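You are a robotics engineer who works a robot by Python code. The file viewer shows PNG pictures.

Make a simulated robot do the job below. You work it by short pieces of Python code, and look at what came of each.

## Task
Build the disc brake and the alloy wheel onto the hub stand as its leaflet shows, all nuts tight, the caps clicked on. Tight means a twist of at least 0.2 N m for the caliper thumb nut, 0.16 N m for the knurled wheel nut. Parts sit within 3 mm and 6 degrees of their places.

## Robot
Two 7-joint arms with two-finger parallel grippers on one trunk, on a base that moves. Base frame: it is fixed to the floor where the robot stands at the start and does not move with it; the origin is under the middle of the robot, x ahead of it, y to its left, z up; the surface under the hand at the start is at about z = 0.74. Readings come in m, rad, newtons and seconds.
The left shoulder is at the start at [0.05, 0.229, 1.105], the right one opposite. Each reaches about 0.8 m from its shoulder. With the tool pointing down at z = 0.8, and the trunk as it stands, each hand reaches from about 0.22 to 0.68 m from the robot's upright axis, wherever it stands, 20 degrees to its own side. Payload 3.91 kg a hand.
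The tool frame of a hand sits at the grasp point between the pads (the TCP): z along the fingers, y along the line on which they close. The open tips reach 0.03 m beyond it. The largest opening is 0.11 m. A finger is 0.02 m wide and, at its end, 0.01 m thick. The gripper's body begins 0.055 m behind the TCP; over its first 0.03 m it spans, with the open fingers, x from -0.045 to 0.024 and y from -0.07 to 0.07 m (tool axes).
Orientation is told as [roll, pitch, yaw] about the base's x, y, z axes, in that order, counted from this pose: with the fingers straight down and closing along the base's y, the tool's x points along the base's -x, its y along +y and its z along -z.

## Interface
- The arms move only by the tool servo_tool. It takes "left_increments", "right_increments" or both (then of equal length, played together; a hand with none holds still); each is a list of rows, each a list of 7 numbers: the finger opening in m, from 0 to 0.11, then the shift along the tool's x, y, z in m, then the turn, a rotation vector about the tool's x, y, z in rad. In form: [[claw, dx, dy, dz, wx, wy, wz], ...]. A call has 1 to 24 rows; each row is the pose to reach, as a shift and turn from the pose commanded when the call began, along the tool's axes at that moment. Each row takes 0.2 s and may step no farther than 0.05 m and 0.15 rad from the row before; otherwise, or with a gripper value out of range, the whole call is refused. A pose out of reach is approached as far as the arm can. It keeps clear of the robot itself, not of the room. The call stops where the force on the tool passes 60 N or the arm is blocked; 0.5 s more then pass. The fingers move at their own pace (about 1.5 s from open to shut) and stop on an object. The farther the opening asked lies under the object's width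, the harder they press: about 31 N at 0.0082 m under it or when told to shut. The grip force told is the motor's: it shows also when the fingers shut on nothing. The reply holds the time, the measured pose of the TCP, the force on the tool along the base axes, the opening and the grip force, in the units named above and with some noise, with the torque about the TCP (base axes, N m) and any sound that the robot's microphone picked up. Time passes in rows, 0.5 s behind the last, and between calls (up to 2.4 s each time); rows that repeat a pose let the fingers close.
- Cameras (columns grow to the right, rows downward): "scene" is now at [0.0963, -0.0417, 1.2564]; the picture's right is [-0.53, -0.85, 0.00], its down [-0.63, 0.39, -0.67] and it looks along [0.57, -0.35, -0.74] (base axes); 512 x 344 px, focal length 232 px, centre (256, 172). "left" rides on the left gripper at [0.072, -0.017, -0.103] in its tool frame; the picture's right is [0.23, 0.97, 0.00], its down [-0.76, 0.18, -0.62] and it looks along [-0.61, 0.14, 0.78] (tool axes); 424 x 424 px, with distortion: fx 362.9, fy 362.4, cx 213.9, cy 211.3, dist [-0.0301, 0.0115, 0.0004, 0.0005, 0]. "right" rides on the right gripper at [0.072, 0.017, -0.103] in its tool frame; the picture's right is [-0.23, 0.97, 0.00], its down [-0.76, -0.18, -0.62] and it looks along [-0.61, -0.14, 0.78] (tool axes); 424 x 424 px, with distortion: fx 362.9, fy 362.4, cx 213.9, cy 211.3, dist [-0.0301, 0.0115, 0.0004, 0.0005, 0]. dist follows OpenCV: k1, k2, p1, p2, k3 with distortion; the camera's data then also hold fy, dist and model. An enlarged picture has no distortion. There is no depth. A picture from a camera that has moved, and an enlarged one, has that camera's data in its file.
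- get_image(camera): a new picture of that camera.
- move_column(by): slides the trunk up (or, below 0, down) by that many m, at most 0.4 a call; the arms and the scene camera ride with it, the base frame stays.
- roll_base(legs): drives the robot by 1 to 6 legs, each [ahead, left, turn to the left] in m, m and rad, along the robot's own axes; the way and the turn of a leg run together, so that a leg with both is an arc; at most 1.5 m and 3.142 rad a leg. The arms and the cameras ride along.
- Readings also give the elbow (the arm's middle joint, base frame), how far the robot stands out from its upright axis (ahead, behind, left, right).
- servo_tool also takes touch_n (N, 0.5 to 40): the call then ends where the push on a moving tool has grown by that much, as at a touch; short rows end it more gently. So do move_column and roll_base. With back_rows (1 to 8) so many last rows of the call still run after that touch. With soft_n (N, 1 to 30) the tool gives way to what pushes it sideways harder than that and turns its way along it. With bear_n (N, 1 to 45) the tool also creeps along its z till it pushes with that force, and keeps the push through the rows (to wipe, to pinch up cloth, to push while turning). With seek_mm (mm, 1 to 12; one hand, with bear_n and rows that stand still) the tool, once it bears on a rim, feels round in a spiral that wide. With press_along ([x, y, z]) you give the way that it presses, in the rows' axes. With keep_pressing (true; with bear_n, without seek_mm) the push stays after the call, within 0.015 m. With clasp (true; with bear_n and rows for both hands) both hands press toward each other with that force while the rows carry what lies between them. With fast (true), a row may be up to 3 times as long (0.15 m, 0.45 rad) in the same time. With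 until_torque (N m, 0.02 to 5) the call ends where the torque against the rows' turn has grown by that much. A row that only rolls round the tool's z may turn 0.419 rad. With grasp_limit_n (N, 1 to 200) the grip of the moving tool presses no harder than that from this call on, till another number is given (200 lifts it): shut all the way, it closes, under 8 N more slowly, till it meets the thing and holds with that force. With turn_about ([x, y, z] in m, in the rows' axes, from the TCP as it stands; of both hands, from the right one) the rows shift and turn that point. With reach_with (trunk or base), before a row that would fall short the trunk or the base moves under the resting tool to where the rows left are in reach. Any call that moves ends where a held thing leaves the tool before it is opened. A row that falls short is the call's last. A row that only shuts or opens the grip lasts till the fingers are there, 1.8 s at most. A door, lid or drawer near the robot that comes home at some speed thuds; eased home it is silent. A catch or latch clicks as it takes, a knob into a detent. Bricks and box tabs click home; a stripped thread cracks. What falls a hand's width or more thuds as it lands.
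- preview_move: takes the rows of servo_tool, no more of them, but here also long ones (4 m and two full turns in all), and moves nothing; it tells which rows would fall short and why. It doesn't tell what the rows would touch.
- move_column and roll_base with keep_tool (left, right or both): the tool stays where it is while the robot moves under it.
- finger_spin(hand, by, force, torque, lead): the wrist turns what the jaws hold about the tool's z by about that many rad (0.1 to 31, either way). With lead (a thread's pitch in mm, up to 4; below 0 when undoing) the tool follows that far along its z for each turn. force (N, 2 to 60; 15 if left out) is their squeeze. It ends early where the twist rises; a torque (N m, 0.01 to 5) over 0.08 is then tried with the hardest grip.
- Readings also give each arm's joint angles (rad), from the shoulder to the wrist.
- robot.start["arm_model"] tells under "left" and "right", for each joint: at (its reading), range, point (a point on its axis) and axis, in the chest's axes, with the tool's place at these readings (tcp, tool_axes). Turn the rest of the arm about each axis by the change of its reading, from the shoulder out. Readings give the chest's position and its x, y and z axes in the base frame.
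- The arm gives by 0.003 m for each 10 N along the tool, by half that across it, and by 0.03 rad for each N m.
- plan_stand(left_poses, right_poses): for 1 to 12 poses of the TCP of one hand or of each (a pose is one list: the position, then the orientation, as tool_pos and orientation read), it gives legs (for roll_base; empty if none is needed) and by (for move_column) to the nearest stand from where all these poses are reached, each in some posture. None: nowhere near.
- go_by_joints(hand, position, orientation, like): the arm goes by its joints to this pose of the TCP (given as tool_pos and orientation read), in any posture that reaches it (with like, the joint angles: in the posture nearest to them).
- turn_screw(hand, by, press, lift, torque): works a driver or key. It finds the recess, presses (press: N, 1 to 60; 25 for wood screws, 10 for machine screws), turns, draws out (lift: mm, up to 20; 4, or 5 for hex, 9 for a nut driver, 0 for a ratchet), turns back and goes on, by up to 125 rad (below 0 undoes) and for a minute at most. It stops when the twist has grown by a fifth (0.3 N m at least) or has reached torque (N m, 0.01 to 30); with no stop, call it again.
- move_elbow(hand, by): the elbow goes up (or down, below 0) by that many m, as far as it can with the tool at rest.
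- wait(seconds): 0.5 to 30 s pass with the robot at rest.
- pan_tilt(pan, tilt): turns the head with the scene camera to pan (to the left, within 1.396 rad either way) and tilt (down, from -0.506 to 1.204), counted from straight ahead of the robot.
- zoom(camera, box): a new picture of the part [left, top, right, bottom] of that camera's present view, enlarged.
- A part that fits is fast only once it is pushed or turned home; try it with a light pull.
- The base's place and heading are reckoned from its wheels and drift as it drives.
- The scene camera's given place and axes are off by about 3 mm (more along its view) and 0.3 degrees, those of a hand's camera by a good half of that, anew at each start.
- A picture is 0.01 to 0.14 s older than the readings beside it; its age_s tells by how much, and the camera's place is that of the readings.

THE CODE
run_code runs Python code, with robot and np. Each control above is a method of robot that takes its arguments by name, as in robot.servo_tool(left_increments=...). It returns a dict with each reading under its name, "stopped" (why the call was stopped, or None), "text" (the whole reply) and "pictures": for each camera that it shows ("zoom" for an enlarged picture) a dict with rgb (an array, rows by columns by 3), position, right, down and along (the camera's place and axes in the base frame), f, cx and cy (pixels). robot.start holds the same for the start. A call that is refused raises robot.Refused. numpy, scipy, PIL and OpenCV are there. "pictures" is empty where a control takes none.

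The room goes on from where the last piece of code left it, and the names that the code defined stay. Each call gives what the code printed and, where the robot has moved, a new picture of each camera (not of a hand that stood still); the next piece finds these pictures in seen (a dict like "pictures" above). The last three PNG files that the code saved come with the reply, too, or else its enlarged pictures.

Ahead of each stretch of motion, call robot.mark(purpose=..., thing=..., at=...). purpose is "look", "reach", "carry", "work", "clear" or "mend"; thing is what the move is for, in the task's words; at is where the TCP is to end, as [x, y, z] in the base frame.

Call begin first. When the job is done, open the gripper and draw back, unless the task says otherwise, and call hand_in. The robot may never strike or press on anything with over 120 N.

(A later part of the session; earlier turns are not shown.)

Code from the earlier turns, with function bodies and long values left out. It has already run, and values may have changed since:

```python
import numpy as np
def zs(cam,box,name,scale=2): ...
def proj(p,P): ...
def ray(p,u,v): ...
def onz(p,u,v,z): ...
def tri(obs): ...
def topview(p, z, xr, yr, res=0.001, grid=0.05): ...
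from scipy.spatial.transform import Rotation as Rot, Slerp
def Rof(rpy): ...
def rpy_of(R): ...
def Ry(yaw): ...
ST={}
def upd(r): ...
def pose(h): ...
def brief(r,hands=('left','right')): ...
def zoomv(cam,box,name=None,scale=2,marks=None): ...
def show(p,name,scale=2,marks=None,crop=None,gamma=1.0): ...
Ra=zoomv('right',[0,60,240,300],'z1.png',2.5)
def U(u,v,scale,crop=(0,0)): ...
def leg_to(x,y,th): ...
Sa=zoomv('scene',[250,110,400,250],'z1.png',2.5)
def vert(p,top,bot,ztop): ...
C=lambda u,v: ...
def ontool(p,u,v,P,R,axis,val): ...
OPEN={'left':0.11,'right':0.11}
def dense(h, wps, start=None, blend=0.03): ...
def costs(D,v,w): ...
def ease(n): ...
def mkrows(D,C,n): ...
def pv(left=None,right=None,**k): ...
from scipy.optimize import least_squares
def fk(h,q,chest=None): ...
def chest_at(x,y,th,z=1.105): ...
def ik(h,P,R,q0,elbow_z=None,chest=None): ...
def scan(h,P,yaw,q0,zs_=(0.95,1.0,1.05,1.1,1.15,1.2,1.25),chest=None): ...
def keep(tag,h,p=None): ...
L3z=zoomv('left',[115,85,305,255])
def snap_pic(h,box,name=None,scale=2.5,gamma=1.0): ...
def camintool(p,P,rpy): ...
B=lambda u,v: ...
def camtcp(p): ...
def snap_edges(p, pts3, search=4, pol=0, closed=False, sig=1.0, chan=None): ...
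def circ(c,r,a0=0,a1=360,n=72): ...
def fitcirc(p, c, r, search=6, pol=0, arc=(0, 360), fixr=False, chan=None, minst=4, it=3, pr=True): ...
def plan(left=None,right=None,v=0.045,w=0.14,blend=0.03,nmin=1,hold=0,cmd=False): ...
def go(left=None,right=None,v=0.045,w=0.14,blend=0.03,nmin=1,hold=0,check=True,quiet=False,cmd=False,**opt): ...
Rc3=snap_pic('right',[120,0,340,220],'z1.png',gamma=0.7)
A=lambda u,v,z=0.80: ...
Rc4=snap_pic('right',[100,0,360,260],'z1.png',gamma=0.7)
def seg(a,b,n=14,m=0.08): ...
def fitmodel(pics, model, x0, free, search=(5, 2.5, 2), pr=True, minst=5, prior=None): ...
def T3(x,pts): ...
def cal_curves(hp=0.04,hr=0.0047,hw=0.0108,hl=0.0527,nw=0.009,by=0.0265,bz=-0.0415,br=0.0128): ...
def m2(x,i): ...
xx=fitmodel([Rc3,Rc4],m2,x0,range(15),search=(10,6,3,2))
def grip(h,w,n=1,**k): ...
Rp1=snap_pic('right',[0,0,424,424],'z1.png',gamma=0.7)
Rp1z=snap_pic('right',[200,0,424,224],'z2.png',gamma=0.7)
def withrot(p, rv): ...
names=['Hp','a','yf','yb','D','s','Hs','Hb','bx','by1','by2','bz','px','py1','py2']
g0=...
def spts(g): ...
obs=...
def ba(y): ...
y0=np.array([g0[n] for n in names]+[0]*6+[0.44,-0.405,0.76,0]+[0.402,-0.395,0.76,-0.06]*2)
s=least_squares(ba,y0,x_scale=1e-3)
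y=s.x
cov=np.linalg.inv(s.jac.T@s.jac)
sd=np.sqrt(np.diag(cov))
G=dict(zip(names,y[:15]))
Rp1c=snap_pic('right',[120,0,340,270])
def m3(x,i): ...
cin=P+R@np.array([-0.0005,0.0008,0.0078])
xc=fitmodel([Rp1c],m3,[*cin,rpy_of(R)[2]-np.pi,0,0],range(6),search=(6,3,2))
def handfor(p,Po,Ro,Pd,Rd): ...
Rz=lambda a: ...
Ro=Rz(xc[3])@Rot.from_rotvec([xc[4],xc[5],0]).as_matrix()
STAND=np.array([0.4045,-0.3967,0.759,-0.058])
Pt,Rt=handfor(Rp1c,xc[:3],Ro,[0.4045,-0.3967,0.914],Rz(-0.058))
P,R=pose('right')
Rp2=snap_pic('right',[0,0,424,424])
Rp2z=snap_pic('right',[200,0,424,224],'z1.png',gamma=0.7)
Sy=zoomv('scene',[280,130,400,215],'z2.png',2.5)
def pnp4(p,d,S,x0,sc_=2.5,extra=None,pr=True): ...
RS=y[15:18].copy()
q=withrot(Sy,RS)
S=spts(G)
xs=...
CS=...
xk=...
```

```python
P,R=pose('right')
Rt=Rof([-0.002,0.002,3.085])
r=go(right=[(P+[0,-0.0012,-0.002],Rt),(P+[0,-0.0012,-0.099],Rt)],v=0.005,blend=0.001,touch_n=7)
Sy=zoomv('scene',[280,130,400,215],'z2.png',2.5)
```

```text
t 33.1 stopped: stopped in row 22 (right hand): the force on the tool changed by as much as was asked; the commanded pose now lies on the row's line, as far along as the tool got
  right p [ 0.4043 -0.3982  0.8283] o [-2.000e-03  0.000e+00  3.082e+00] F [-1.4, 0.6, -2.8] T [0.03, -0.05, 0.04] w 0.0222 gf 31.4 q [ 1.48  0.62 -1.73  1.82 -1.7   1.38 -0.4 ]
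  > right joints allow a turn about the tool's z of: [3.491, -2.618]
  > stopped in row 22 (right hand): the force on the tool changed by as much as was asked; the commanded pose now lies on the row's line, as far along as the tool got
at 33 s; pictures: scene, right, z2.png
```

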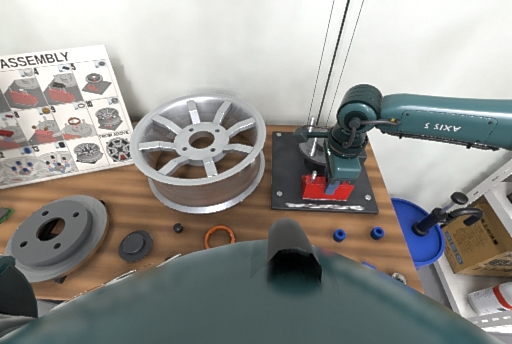

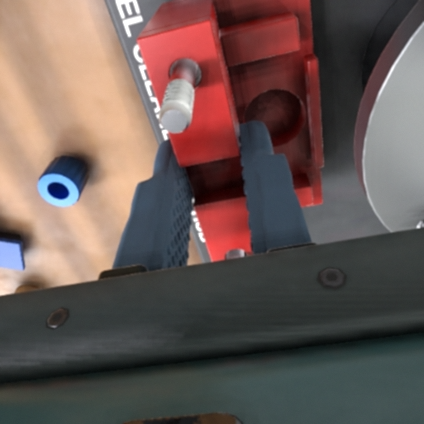

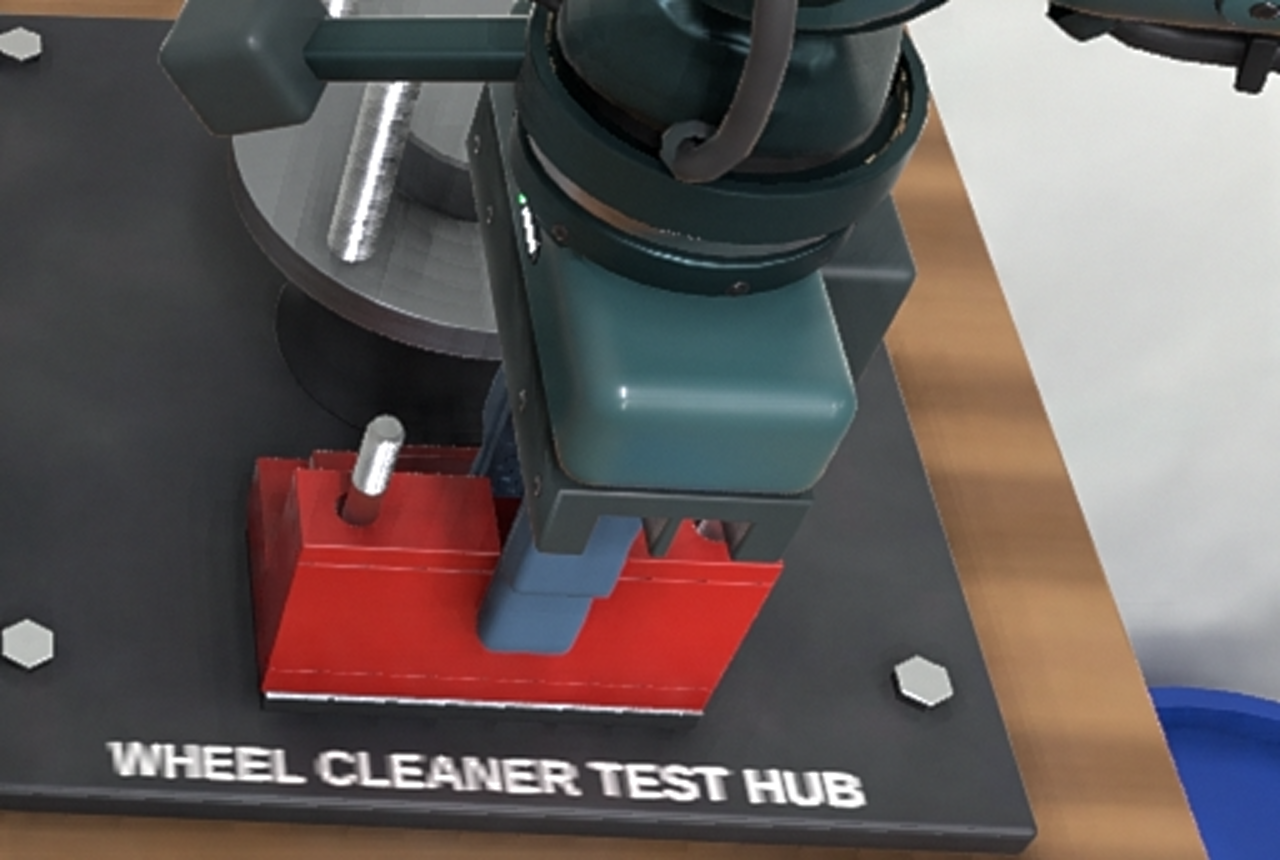

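```python
Rs1=snap_pic('right',[120,0,340,270])
show(Rp2,'z1.png',6,crop=(0,120,120,270),gamma=1.0)
show(L3z,'z2.png',6,crop=(40,40,240,200),gamma=0.8)
show(Rp1,'z3.png',7,crop=(65,100,165,220),gamma=1.0)
```

```text
at 33 s; pictures: z1.png, z2.png, z3.png
```

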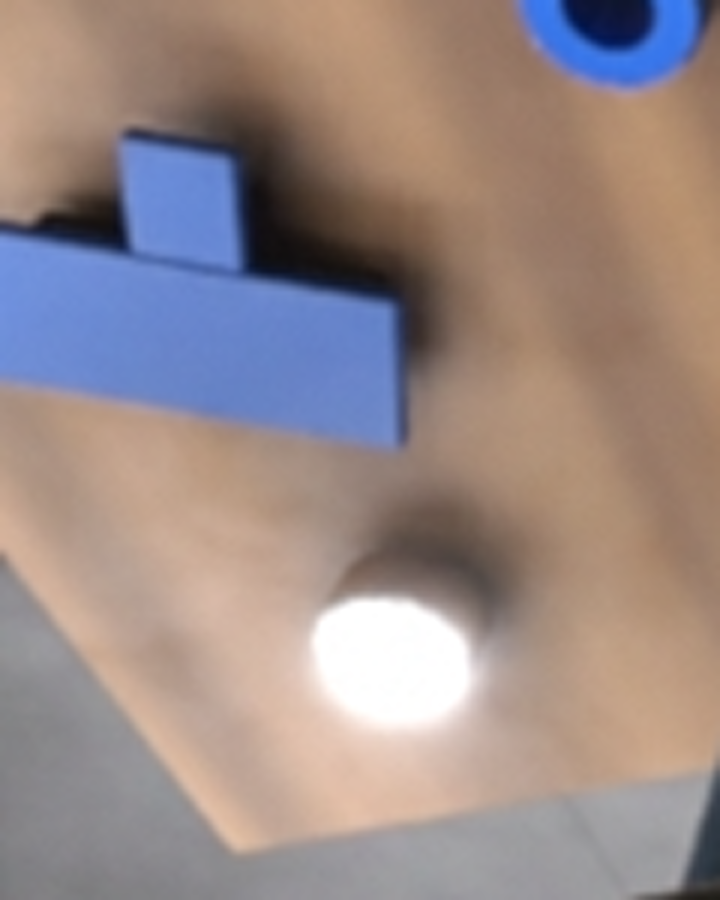

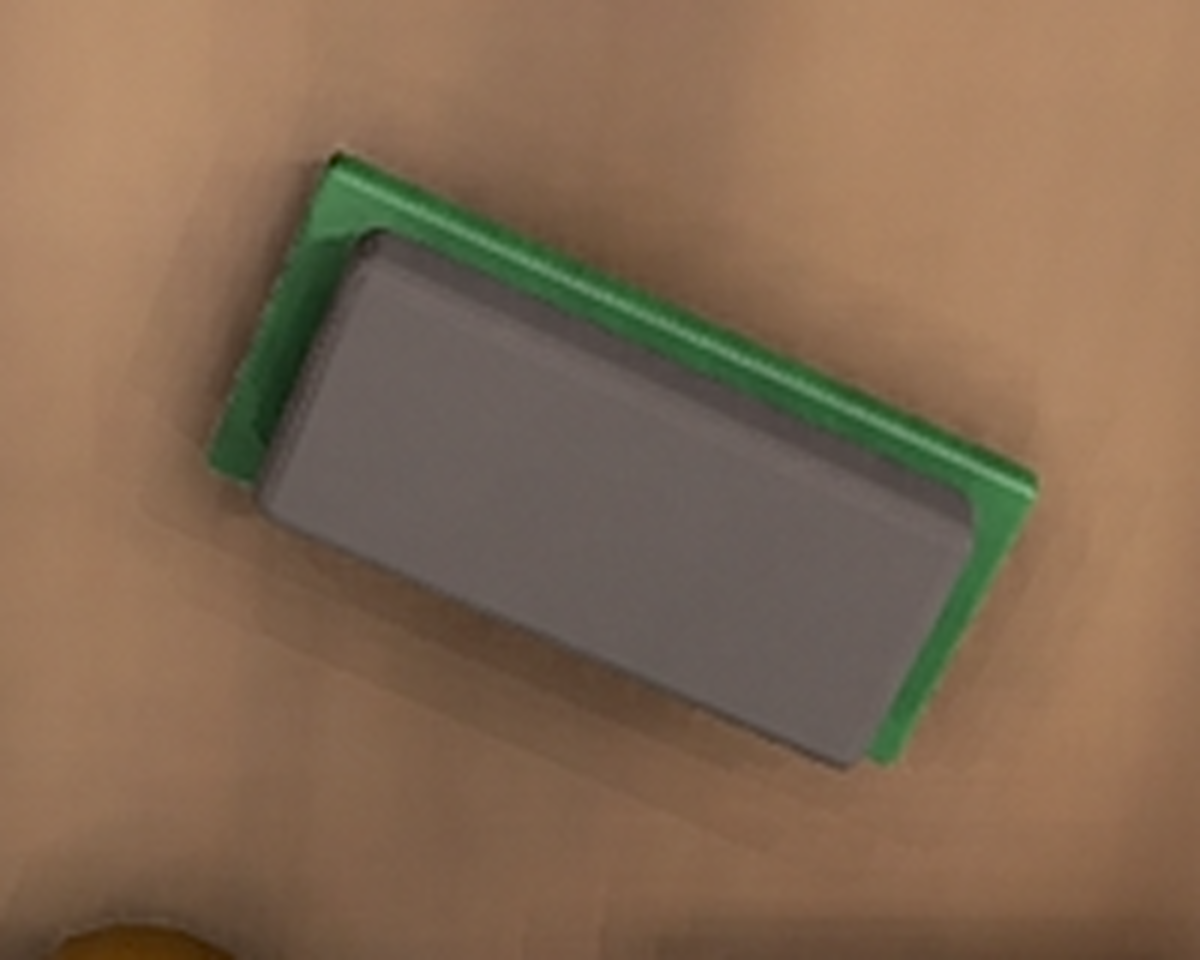

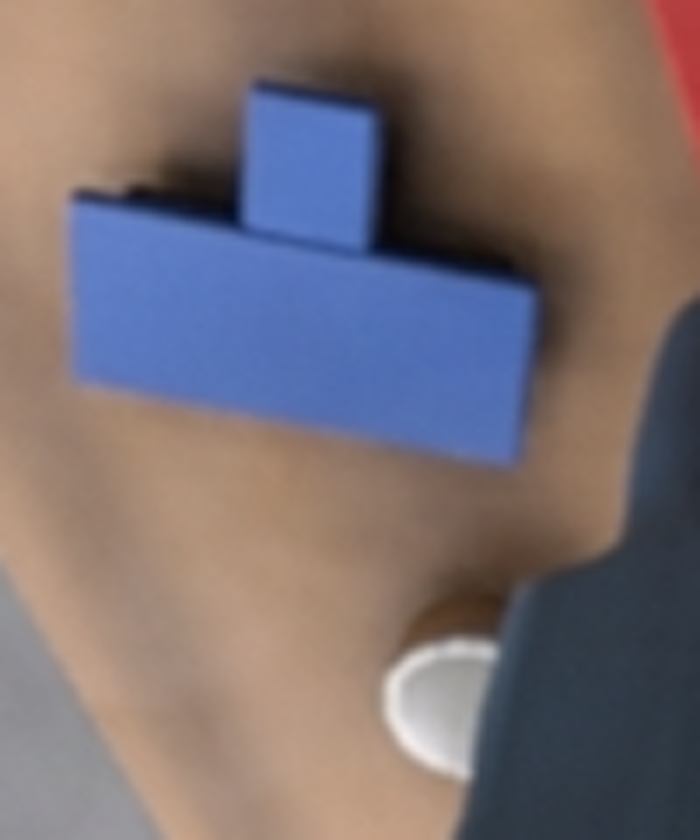

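```python
pis=onz(Rp2,*U(393,660,6,(0,120)),0.755); print('piston',pis, np.linalg.norm(onz(Rp2,*U(313,650,6,(0,120)),0.755)-onz(Rp2,*U(473,672,6,(0,120)),0.755)))
A=lambda u,v,z:onz(L3z,*U(u,v,6,(40,40)),z)
gp=[A(333,168,0.744),A(1038,492,0.744),A(893,768,0.744),A(208,466,0.744)]
print(np.round(gp,4),[np.linalg.norm(gp[i]-gp[i-1]).round(4) for i in range(4)])
fp=[A(360,262,0.754),A(975,535,0.754),A(850,772,0.754),A(256,508,0.754)]
print(np.round(fp,4),[np.linalg.norm(fp[i]-fp[i-1]).round(4) for i in range(4)],np.mean(gp,0),np.mean(fp,0))
A=lambda u,v,z:onz(Rp1,*U(u,v,7,(65,100)),z)
bp=[A(72,203,0.753),A(540,292,0.753),A(520,468,0.753),A(73,382,0.753),A(250,94,0.753),A(380,112,0.753)]
print(np.round(bp,4),[np.linalg.norm(bp[i]-bp[i-1]).round(4) for i in range(1,6)])
P,R=pose('right')
pyaw=np.pi/2-0.058
wp=[([P[0],P[1],0.895],None,0.042),([0.36,-0.31,0.90],2.35),([pis[0],pis[1],0.835],pyaw,0.045)]
pv(right=wp)
print(robot.preview_move(**plan(right=wp+[([pis[0],pis[1],0.775],None)]))['text'])
```

```text
piston [ 0.29152523 -0.20753367  0.755     ] 0.025907256077404524
[[ 1.1765 -0.369   0.744 ]
 [ 1.1957 -0.3135  0.744 ]
 [ 1.2213 -0.3222  0.744 ]
 [ 1.202  -0.3779  0.744 ]] [np.float64(0.027), np.float64(0.0587), np.float64(0.0271), np.float64(0.059)]
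[[ 1.1792 -0.3656  0.754 ]
 [ 1.195  -0.3183  0.754 ]
 [ 1.2166 -0.3257  0.754 ]
 [ 1.2    -0.3728  0.754 ]] [np.float64(0.022), np.float64(0.05), np.float64(0.0228), np.float64(0.0499)] [ 1.1988836  -0.34563222  0.744     ] [ 1.19770074 -0.34561239  0.754     ]
[[ 0.3801 -0.1908  0.753 ]
 [ 0.3521 -0.2425  0.753 ]
 [ 0.3284 -0.2292  0.753 ]
 [ 0.3572 -0.1777  0.753 ]
 [ 0.3868 -0.2192  0.753 ]
 [ 0.3802 -0.2335  0.753 ]] [np.float64(0.0588), np.float64(0.0272), np.float64(0.059), np.float64(0.051), np.float64(0.0157)]
14 right hand would fall short: row 14 (row 14: joint 4 at its end (1 is at the shoulder); short by 0.009 m and 0.052 rad; the last pose is in reach with the trunk moved by 0.05 m; with reach_with the robot looks for a place from which the rows are in reach)
every row is in reach
at 33 s; pictures: scene
```

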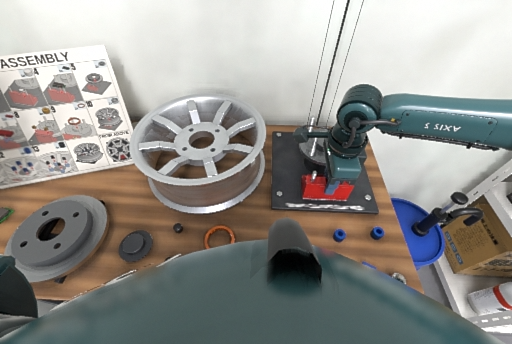

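```python
wp=[([P[0],P[1],0.895],None,0.042),([0.35,-0.31,0.885],2.3),([pis[0],pis[1]-0.008,0.805],pyaw,0.045)]
pv(right=wp)
robot.mark(purpose='clear',thing='caliper body',at=[float(P[0]),float(P[1]),0.895])
r=upd(robot.servo_tool(right_increments=[[0.042,0,0,0.0008,0,0,0]]*3)); OPEN['right']=0.042; brief(r,['right'])
robot.mark(purpose='reach',thing='caliper piston',at=[float(pis[0]),float(pis[1]),0.775])
r=go(right=wp,blend=0.02)
Pi1=snap_pic('right',[130,30,300,200],'z1.png',gamma=1.0)
Sy=zoomv('scene',[280,130,400,215],'z2.png',2.5)
```

```text
14 every row is in reach
t 34.0 stopped: None
  right p [ 0.4063 -0.3978  0.8262] o [-2.000e-03  0.000e+00  3.082e+00] F [-0.4, 0.5, 0.9] T [0.0, 0.0, -0.04] w 0.0417 gf 0.1 q [ 1.48  0.62 -1.73  1.82 -1.7   1.38 -0.4 ]
  > right joints allow a turn about the tool's z of: [3.491, -2.618]
t 37.4 stopped: None
  right p [ 0.2905 -0.2158  0.8058] o [-0.006  0.     1.513] F [-0.1, 1.0, 1.5] T [0.01, 0.02, -0.04] w 0.0449 gf 0.1 q [ 1.31  1.31 -1.8   2.46 -2.    1.32  1.16]
  > right joints allow a turn about the tool's z of: [1.745, -4.189]
at 37 s; pictures: scene, right, z1.png, z2.png
```

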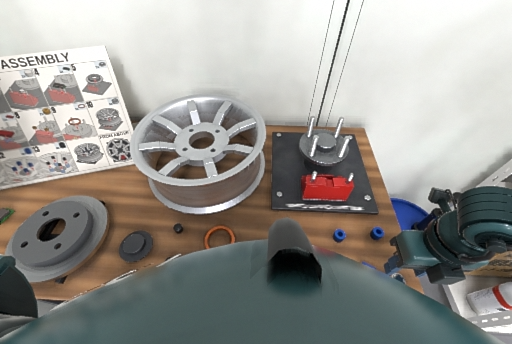

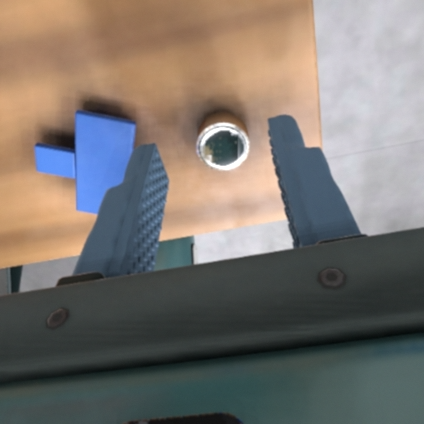

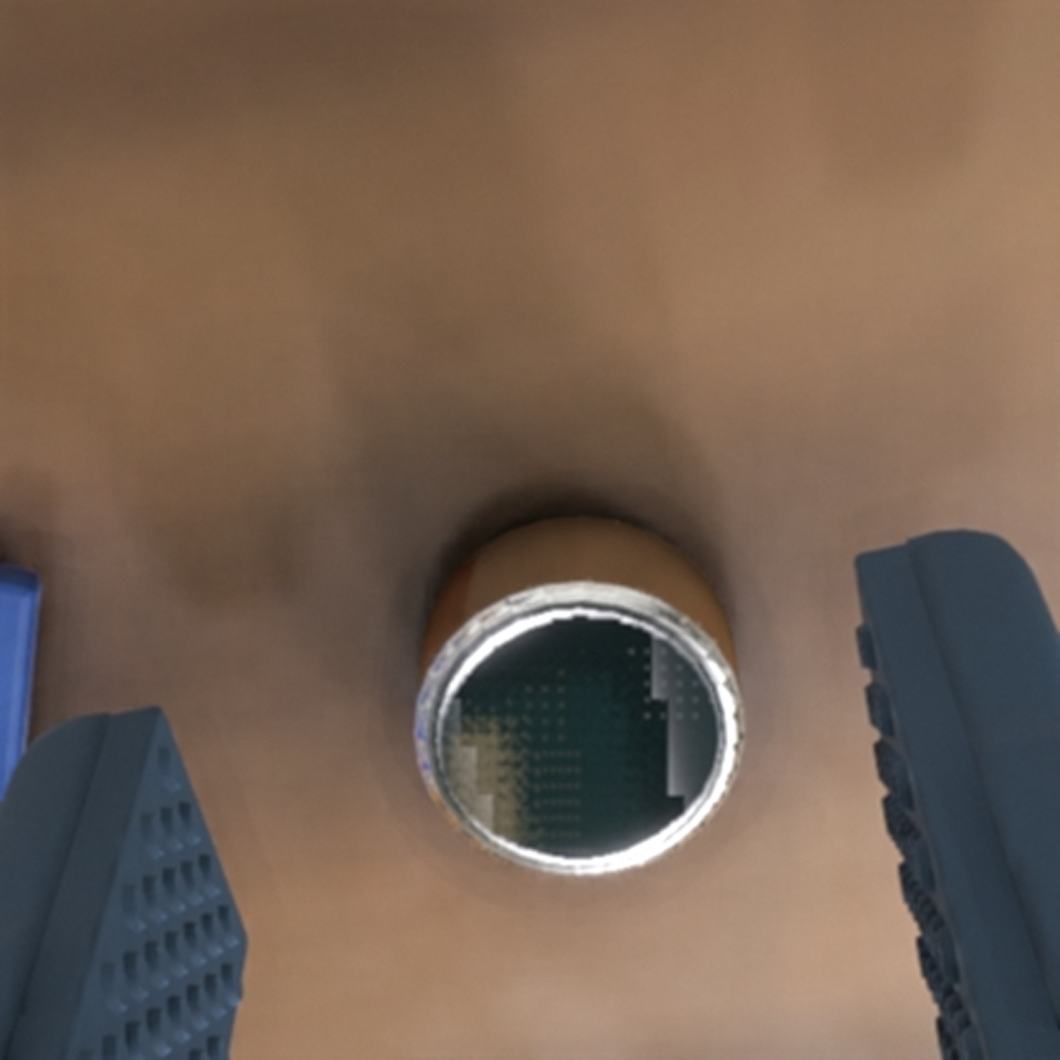

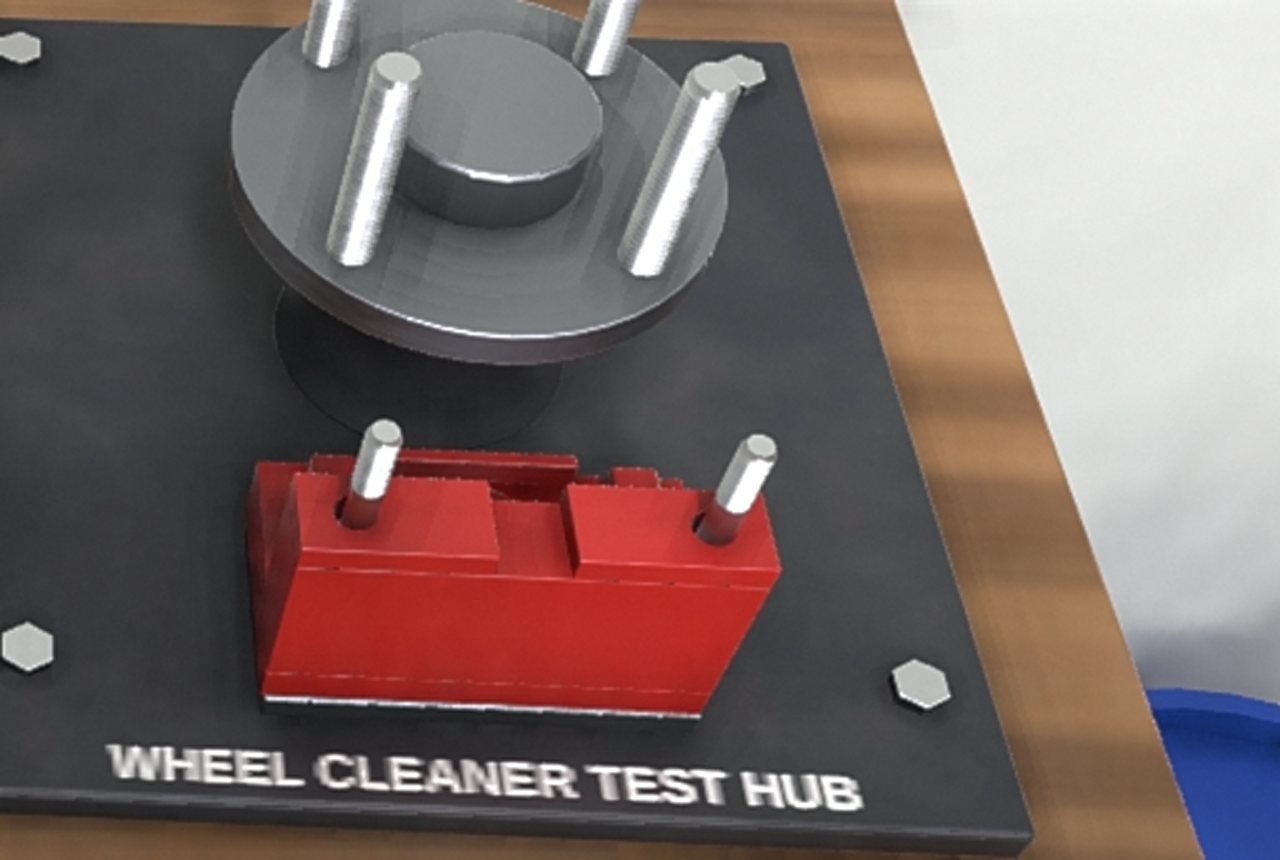

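```python
print((Pi1['P']-camtcp(Pi1)).round(4))
ZT=0.739
def cyl_from(p,top_c,top_w,bot,sc_=2.5,z0=ZT):
    # top_c: centre pixel of the top, top_w: two pixels across, bot: nearest point of the foot
    o=np.array(p['position'])
    def f(x):
        c=onz(p,*U(*top_c,sc_),z0+x[0]); r=np.linalg.norm(onz(p,*U(*top_w[0],sc_),z0+x[0])-onz(p,*U(*top_w[1],sc_),z0+x[0]))/2
        return [np.linalg.norm(onz(p,*U(*bot,sc_),z0)[:2]-c[:2])-r]
    h=least_squares(f,[0.015],x_scale=1e-3).x[0]
    c=onz(p,*U(*top_c,sc_),z0+h); d=np.linalg.norm(onz(p,*U(*top_w[0],sc_),z0+h)-onz(p,*U(*top_w[1],sc_),z0+h))
    print('h %.4f d %.4f'%(h,d),c.round(4)); return c,d,h
c,d,hh=cyl_from(Pi1,(580,728),((416,740),(745,716)),(572,517))
c1,_=fitcirc(Pi1,c,d/2,search=3)
# bore depth from the caliper views
for p,X,(u,v) in ((Rc3,xx[:4],(682,432)),(Rc4,xx[:4]+xx[4:8],(660,563))):
    b=T3(X,np.array([[0,-xx[12],xx[13]]]))[0]
    for dz in (0.006,0.008,0.010,0.012):
        print(dz,np.linalg.norm(onz(p,*U(u,v,2.5),b[2]-dz)[:2]-b[:2]).round(4),end='; ')
    print()
# lug and lip heights by triangulating both close views
def shifted(p,d): q=dict(p); q['position']=np.array(p['position'])+d; return q
q4=shifted(Rc4,-xx[4:7])
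for n,a,b in (('lugtip',(761,49),(799,207)),('lip',(831,91),(868,243)),('notch',(333,478),(311,685)),('lugroot',(497,122),(503,276))):
    X,res=tri([(Rc3,*U(*a,2.5)),(q4,*U(*b,2.5))]); print(n,(Rz(xx[3]).T@(X-xx[:3])).round(4),res)
```

```text
[-0.0001 -0.0009  0.0028]
h 0.0103 d 0.0258 [ 0.2897 -0.2032  0.7493]
circle [ 0.2901 -0.2027  0.7493] d 0.0257 n 62 mad 0.06mm
0.006 0.0124; 0.008 0.0131; 0.01 0.0139; 0.012 0.0146; 
0.006 0.012; 0.008 0.0129; 0.01 0.0139; 0.012 0.0149; 
lugtip [ 0.0314 -0.0388 -0.0277] [0. 0.]
lip [ 0.0239 -0.0464 -0.0371] [0.0002 0.0002]
notch [ 0.0093  0.0108 -0.0001] [0. 0.]
lugroot [ 0.031  -0.0116 -0.0296] [0.0001 0.0001]
at 37 s; pictures: none, as the robot has not moved
```

```python
GC={'right':np.array([-0.0003,0.0005,0]),'left':np.array([0.,0.,0.])}
def tcp_to(p,X,R=None):
    # reading-frame target that puts the grasp centre at X (a point in the picture's frame)
    R=p['R'] if R is None else R
    return p['P']+(np.array(X)-R@GC[p['cam']]-camtcp(p))
c1,_=fitcirc(Pi1,onz(Pi1,*proj(Pi1,c1)[0],0.750),0.0128,search=3)
Rt=Ry(pyaw)
tg=tcp_to(Pi1,[c1[0],c1[1],0.7745],Rt); print(tg)
r=go(right=[(tg,Rt,0.036)],v=0.008,touch_n=4)
Pi2=snap_pic('right',[130,70,300,240],'z1.png',gamma=1.0)
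print((Pi2['P']-camtcp(Pi2)).round(4))
```

```text
circle [ 0.29   -0.2031  0.75  ] d 0.0256 n 62 mad 0.06mm
[ 0.2903067  -0.20426768  0.77729615]
t 39.2 stopped: None
  right p [ 0.2902 -0.2052  0.7766] o [ 0.004 -0.002  1.512] F [0.3, -0.1, 0.2] T [-0.03, -0.03, -0.02] w 0.0358 gf 0.0 q [ 1.23  1.3  -1.84  2.44 -2.12  1.27  1.2 ]
  > right joints allow a turn about the tool's z of: [1.745, -4.363]
[-0.0001 -0.0012  0.0012]
at 39 s; pictures: scene, right, z1.png
```

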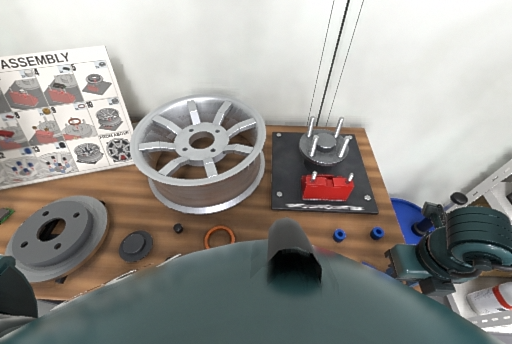

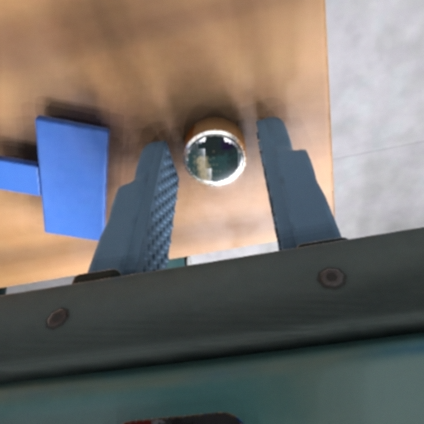

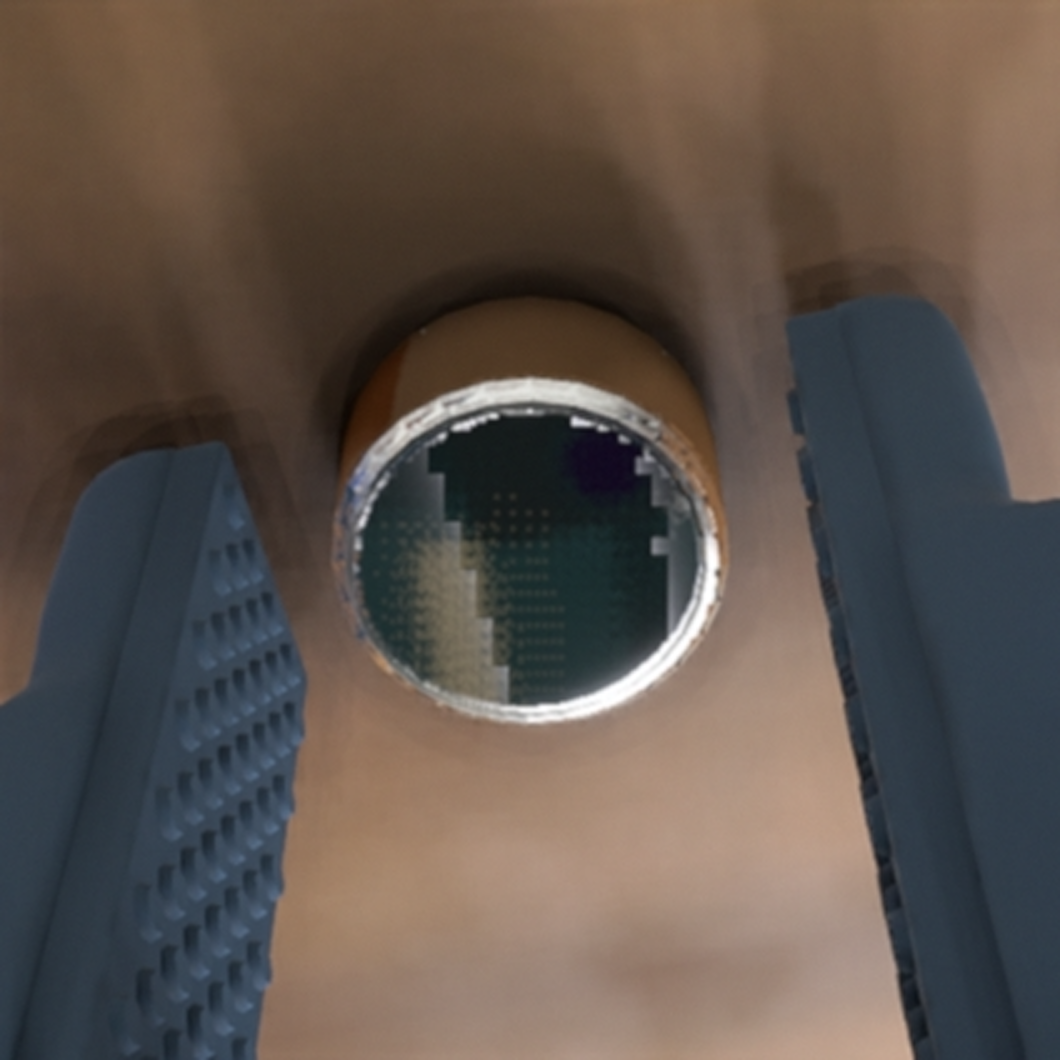

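```python
def fitknown(p,c,r,search=4,**k):
    # circle of known radius: slide along the view ray till the size fits
    c,r2=fitcirc(p,c,r,search=search,pr=False,**k); o=np.array(p['position']); c=o+(c-o)*r/r2
    c,r2=fitcirc(p,c,r,search=2,pr=False,**k); c=o+(c-o)*r/r2
    return c
def intool(p,X): return (p['R'].T@(np.array(X)-camtcp(p)))
c2=fitknown(Pi2,onz(Pi2,*U(531,550,2.5),0.750),0.0128); print(c2.round(4),intool(Pi2,c2).round(4))
cyl_from(Pi2,(531,550),((335,565),(727,535)),(531,298),z0=0.740)
if abs(intool(Pi2,c2)[1])<0.002 and abs(intool(Pi2,c2)[0])<0.003 and 0.021<intool(Pi2,c2)[2]<0.0265:
    r=grip('right',0.021,2)
    Pi3=snap_pic('right',[130,70,300,240],'z1.png',gamma=1.0)
```

```text
[ 0.291  -0.2003  0.7442] [-0.0037 -0.0006  0.0312]
h 0.0103 d 0.0256 [ 0.2898 -0.2036  0.7503]
at 39 s; pictures: none, as the robot has not moved
```

```python
print(intool(Pi2,[0.2898,-0.2036,0.7503]).round(4))
r=grip('right',0.0205,2)
Pi3=snap_pic('right',[130,70,300,240],'z1.png',gamma=1.0)
```

```text
[-0.0003  0.0004  0.0251]
t 40.0 stopped: None
  right p [ 0.2902 -0.2053  0.7766] o [ 0.002 -0.002  1.512] F [-1.1, -1.0, -0.4] T [0.03, 0.02, -0.01] w 0.0243 gf 12.0 q [ 1.23  1.3  -1.84  2.44 -2.12  1.27  1.2 ]
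  > right joints allow a turn about the tool's z of: [1.745, -4.363]
at 40 s; pictures: scene, right, z1.png
```

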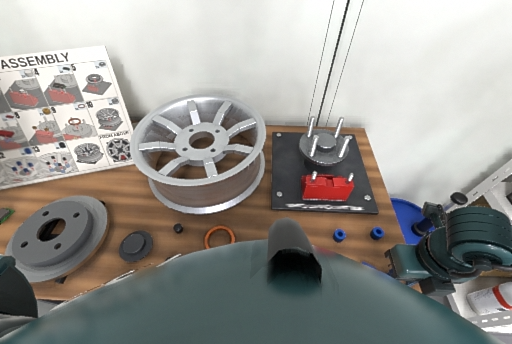

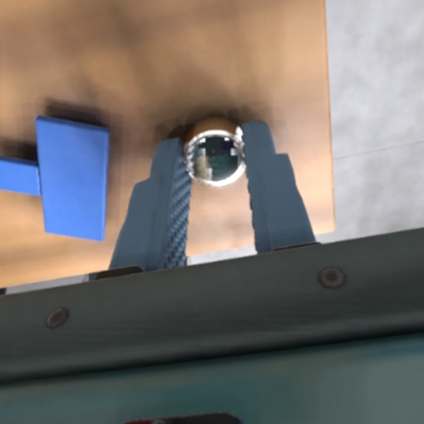

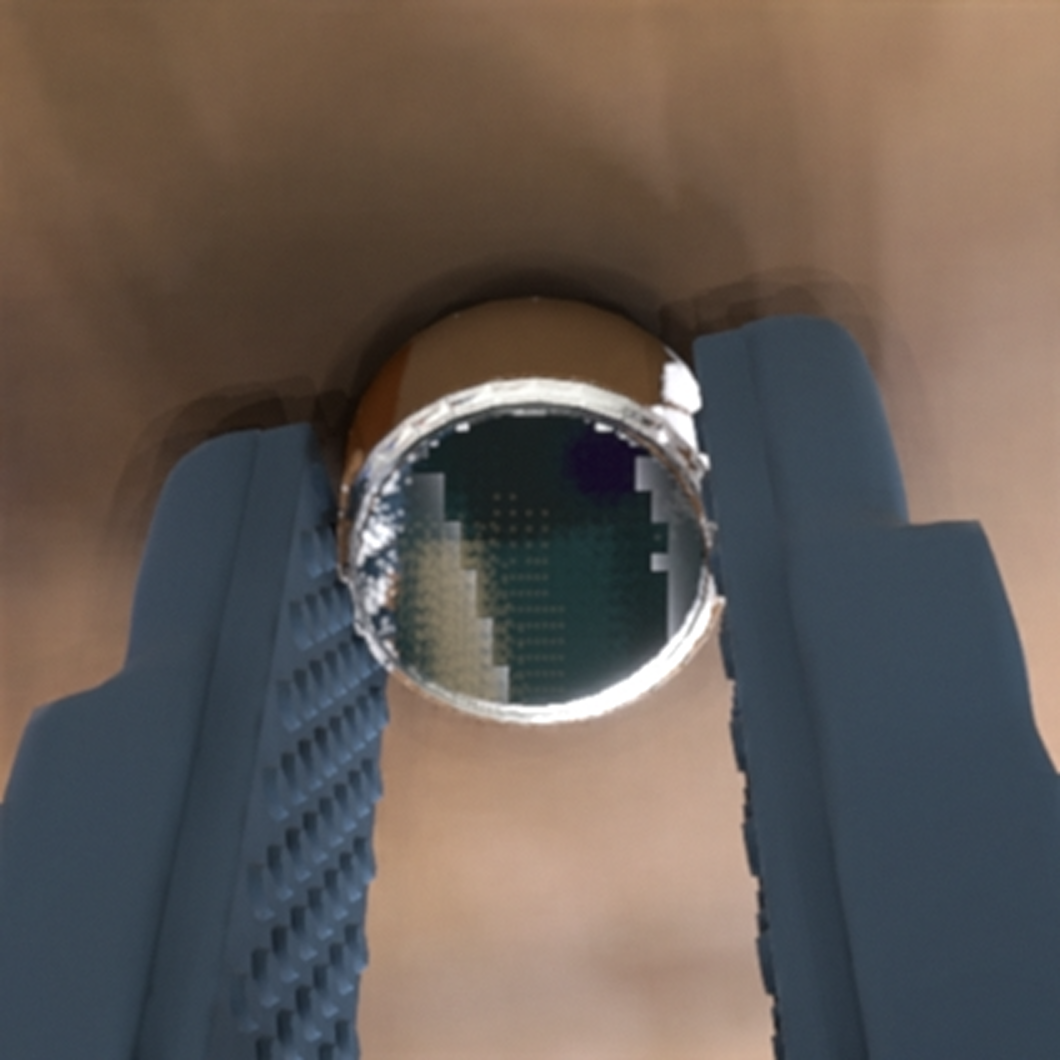

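```python
STAND=np.array([0.4045,-0.3975,0.759,-0.058])
bore=T3(STAND,np.array([[0,-0.0272,0]]))[0]
P,R=pose('right')
robot.mark(purpose='carry',thing='caliper piston',at=[float(bore[0]),float(bore[1]),0.809])
r=go(right=[([P[0],P[1]-0.008,0.81],None),([0.335,-0.30,0.895],None),([bore[0]-0.005,bore[1]+0.01,0.905],None),([bore[0],bore[1],0.872],Ry(pyaw))],v=0.04,blend=0.02,hold=1)
Pb1=snap_pic('right',[60,0,380,300],'z1.png',gamma=0.7)
print((Pb1['P']-camtcp(Pb1)).round(4))
```

```text
t 42.4 stopped: None
  right p [ 0.4037 -0.4222  0.8742] o [ 0.004 -0.002  1.512] F [0.1, 0.7, -0.8] T [-0.02, -0.01, 0.0] w 0.0243 gf 12.2 q [ 1.52  0.6  -1.63  1.74 -1.63  1.49  1.1 ]
  > right joints allow a turn about the tool's z of: [1.92, -4.014]
[-0.0031 -0.0007  0.001 ]
at 42 s; pictures: scene, right, z1.png
```

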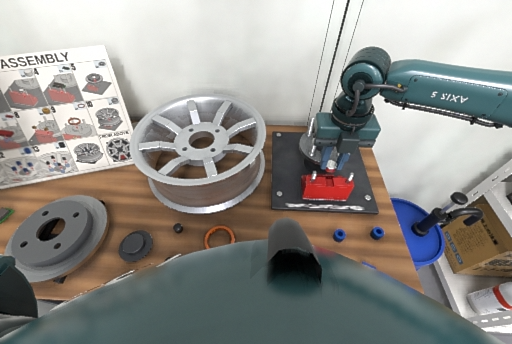

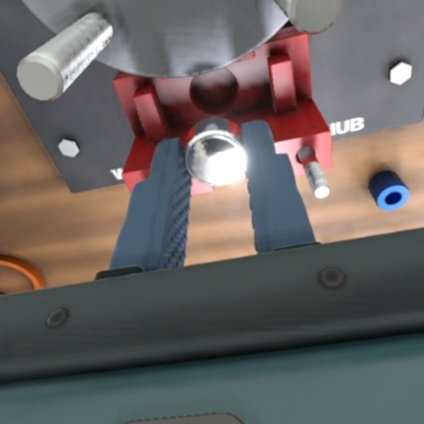

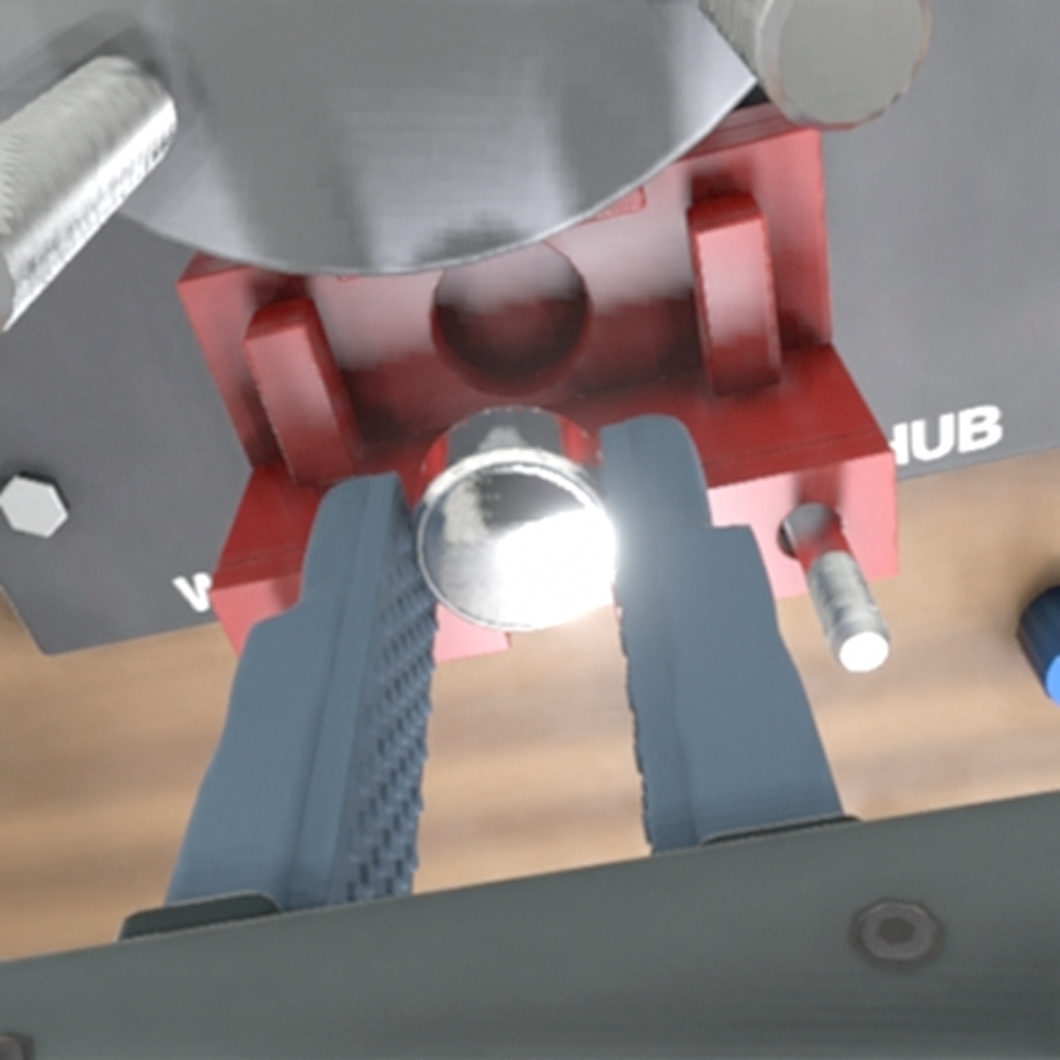

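```python
CS.update({'tb-':[-0.0525,-0.0109,0],'s+':[0.0525,-0.0455,-0.0414],'s-':[-0.0525,-0.0455,-0.0414],'bore':[0,-0.0272,-0.0414],'lug-':[-0.031,-0.0385,-0.0285],'lug+':[0.031,-0.0385,-0.0285]})
xk=pnp4(Pb1,{'tb+':(211,591),'tb-':(893,450),'t-':(897,573),'s+':(179,286),'s-':(820,129),'bore':(511,314)},CS,[0.4045,-0.3975,0.819,-0.058])
b=T3(xk,np.array([CS['bore']]))[0]
b2,_=fitcirc(Pb1,b,0.0136,search=3,arc=(-20,200))
# piston in the hand, now
pc=onz(Pb1,*U(519,540,2.5),(camtcp(Pb1)+Pb1['R']@[0,0,0.0251])[2]); print('piston',pc.round(4),intool(Pb1,pc).round(4),'bore',b.round(4))
show(Pb1,'z1.png',2.5,marks=[circ(b,0.0136),circ(pc,0.0128),circ(pc-[0,0,0.0103],0.0128)],gamma=0.7)
```

```text
[ 0.4076 -0.3956  0.8184 -0.0583] rms 0.78
circle [ 0.4064 -0.4228  0.777 ] d 0.0275 n 62 mad 0.14mm
piston [ 0.4059 -0.421   0.8481] [-0.0004  0.0008  0.0251] bore [ 0.4061 -0.4227  0.777 ]
at 42 s; pictures: z1.png
```

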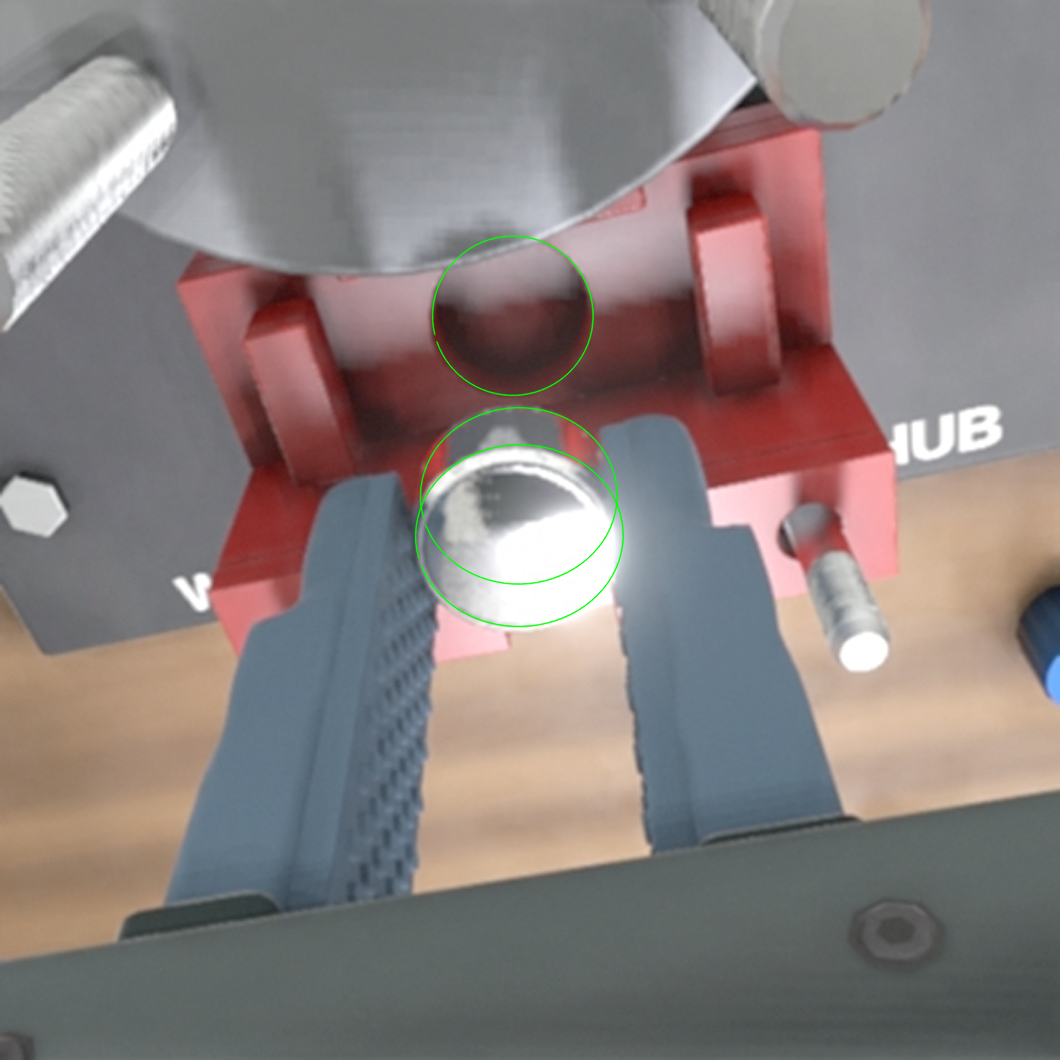

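```python
def rows_to(h,pts,w=None,R=None,start=None):
    # explicit rows through given base-frame shifts (from the present pose)
    P,R0_=pose(h); w=OPEN[h] if w is None else w
    rv=np.zeros(3) if R is None else Rot.from_matrix(R0_.T@R).as_rotvec()
    return [[float(w)]+[float(a) for a in R0_.T@np.array(d)]+[float(a) for a in rv] for d in pts]
def down_pts(dxy,fast,total,fs=0.005,ss=0.002):
    zs=list(np.arange(fs,fast+1e-9,fs)); z=zs[-1] if zs else 0
    while z<total-1e-9: z=min(total,z+ss); zs.append(z)
    return [[dxy[0]*min(1,(i+1)/2),dxy[1]*min(1,(i+1)/2),-z] for i,z in enumerate(zs)]
def servo(h,rows,**k):
    r=upd(robot.servo_tool(**{h+'_increments':rows},**k)); OPEN[h]=rows[-1][0]; brief(r,[h]); return r
z0=ST['right_tool_pos'][2]
r=servo('right',rows_to('right',down_pts([0.0003,-0.0017],0.055,0.071)),touch_n=4)
print('descended',z0-r['right_tool_pos'][2])
Pb2=snap_pic('right',[60,0,380,300],'z1.png',gamma=0.7)
print(camtcp(Pb2)-camtcp(Pb1))
Sy=zoomv('scene',[280,130,400,215],'z2.png',2.5)
```

```text
t 46.4 stopped: stopped in row 17 (right hand): the force on the tool changed by as much as was asked; the commanded pose now lies on the row's line, as far along as the tool got
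  right p [ 0.4028 -0.4264  0.8096] o [0.002 0.    1.512] F [-0.2, -0.2, 0.5] T [-0.03, -0.04, 0.01] w 0.024 gf 11.5 q [ 1.42  0.58 -1.7   1.68 -1.72  1.38  1.08]
  > right joints allow a turn about the tool's z of: [1.92, -4.014]
  > stopped in row 17 (right hand): the force on the tool changed by as much as was asked; the commanded pose now lies on the row's line, as far along as the tool got
descended 0.06459999999999999
[-0.00350636 -0.00401775 -0.06341082]
at 46 s; pictures: scene, right, z1.png, z2.png
```

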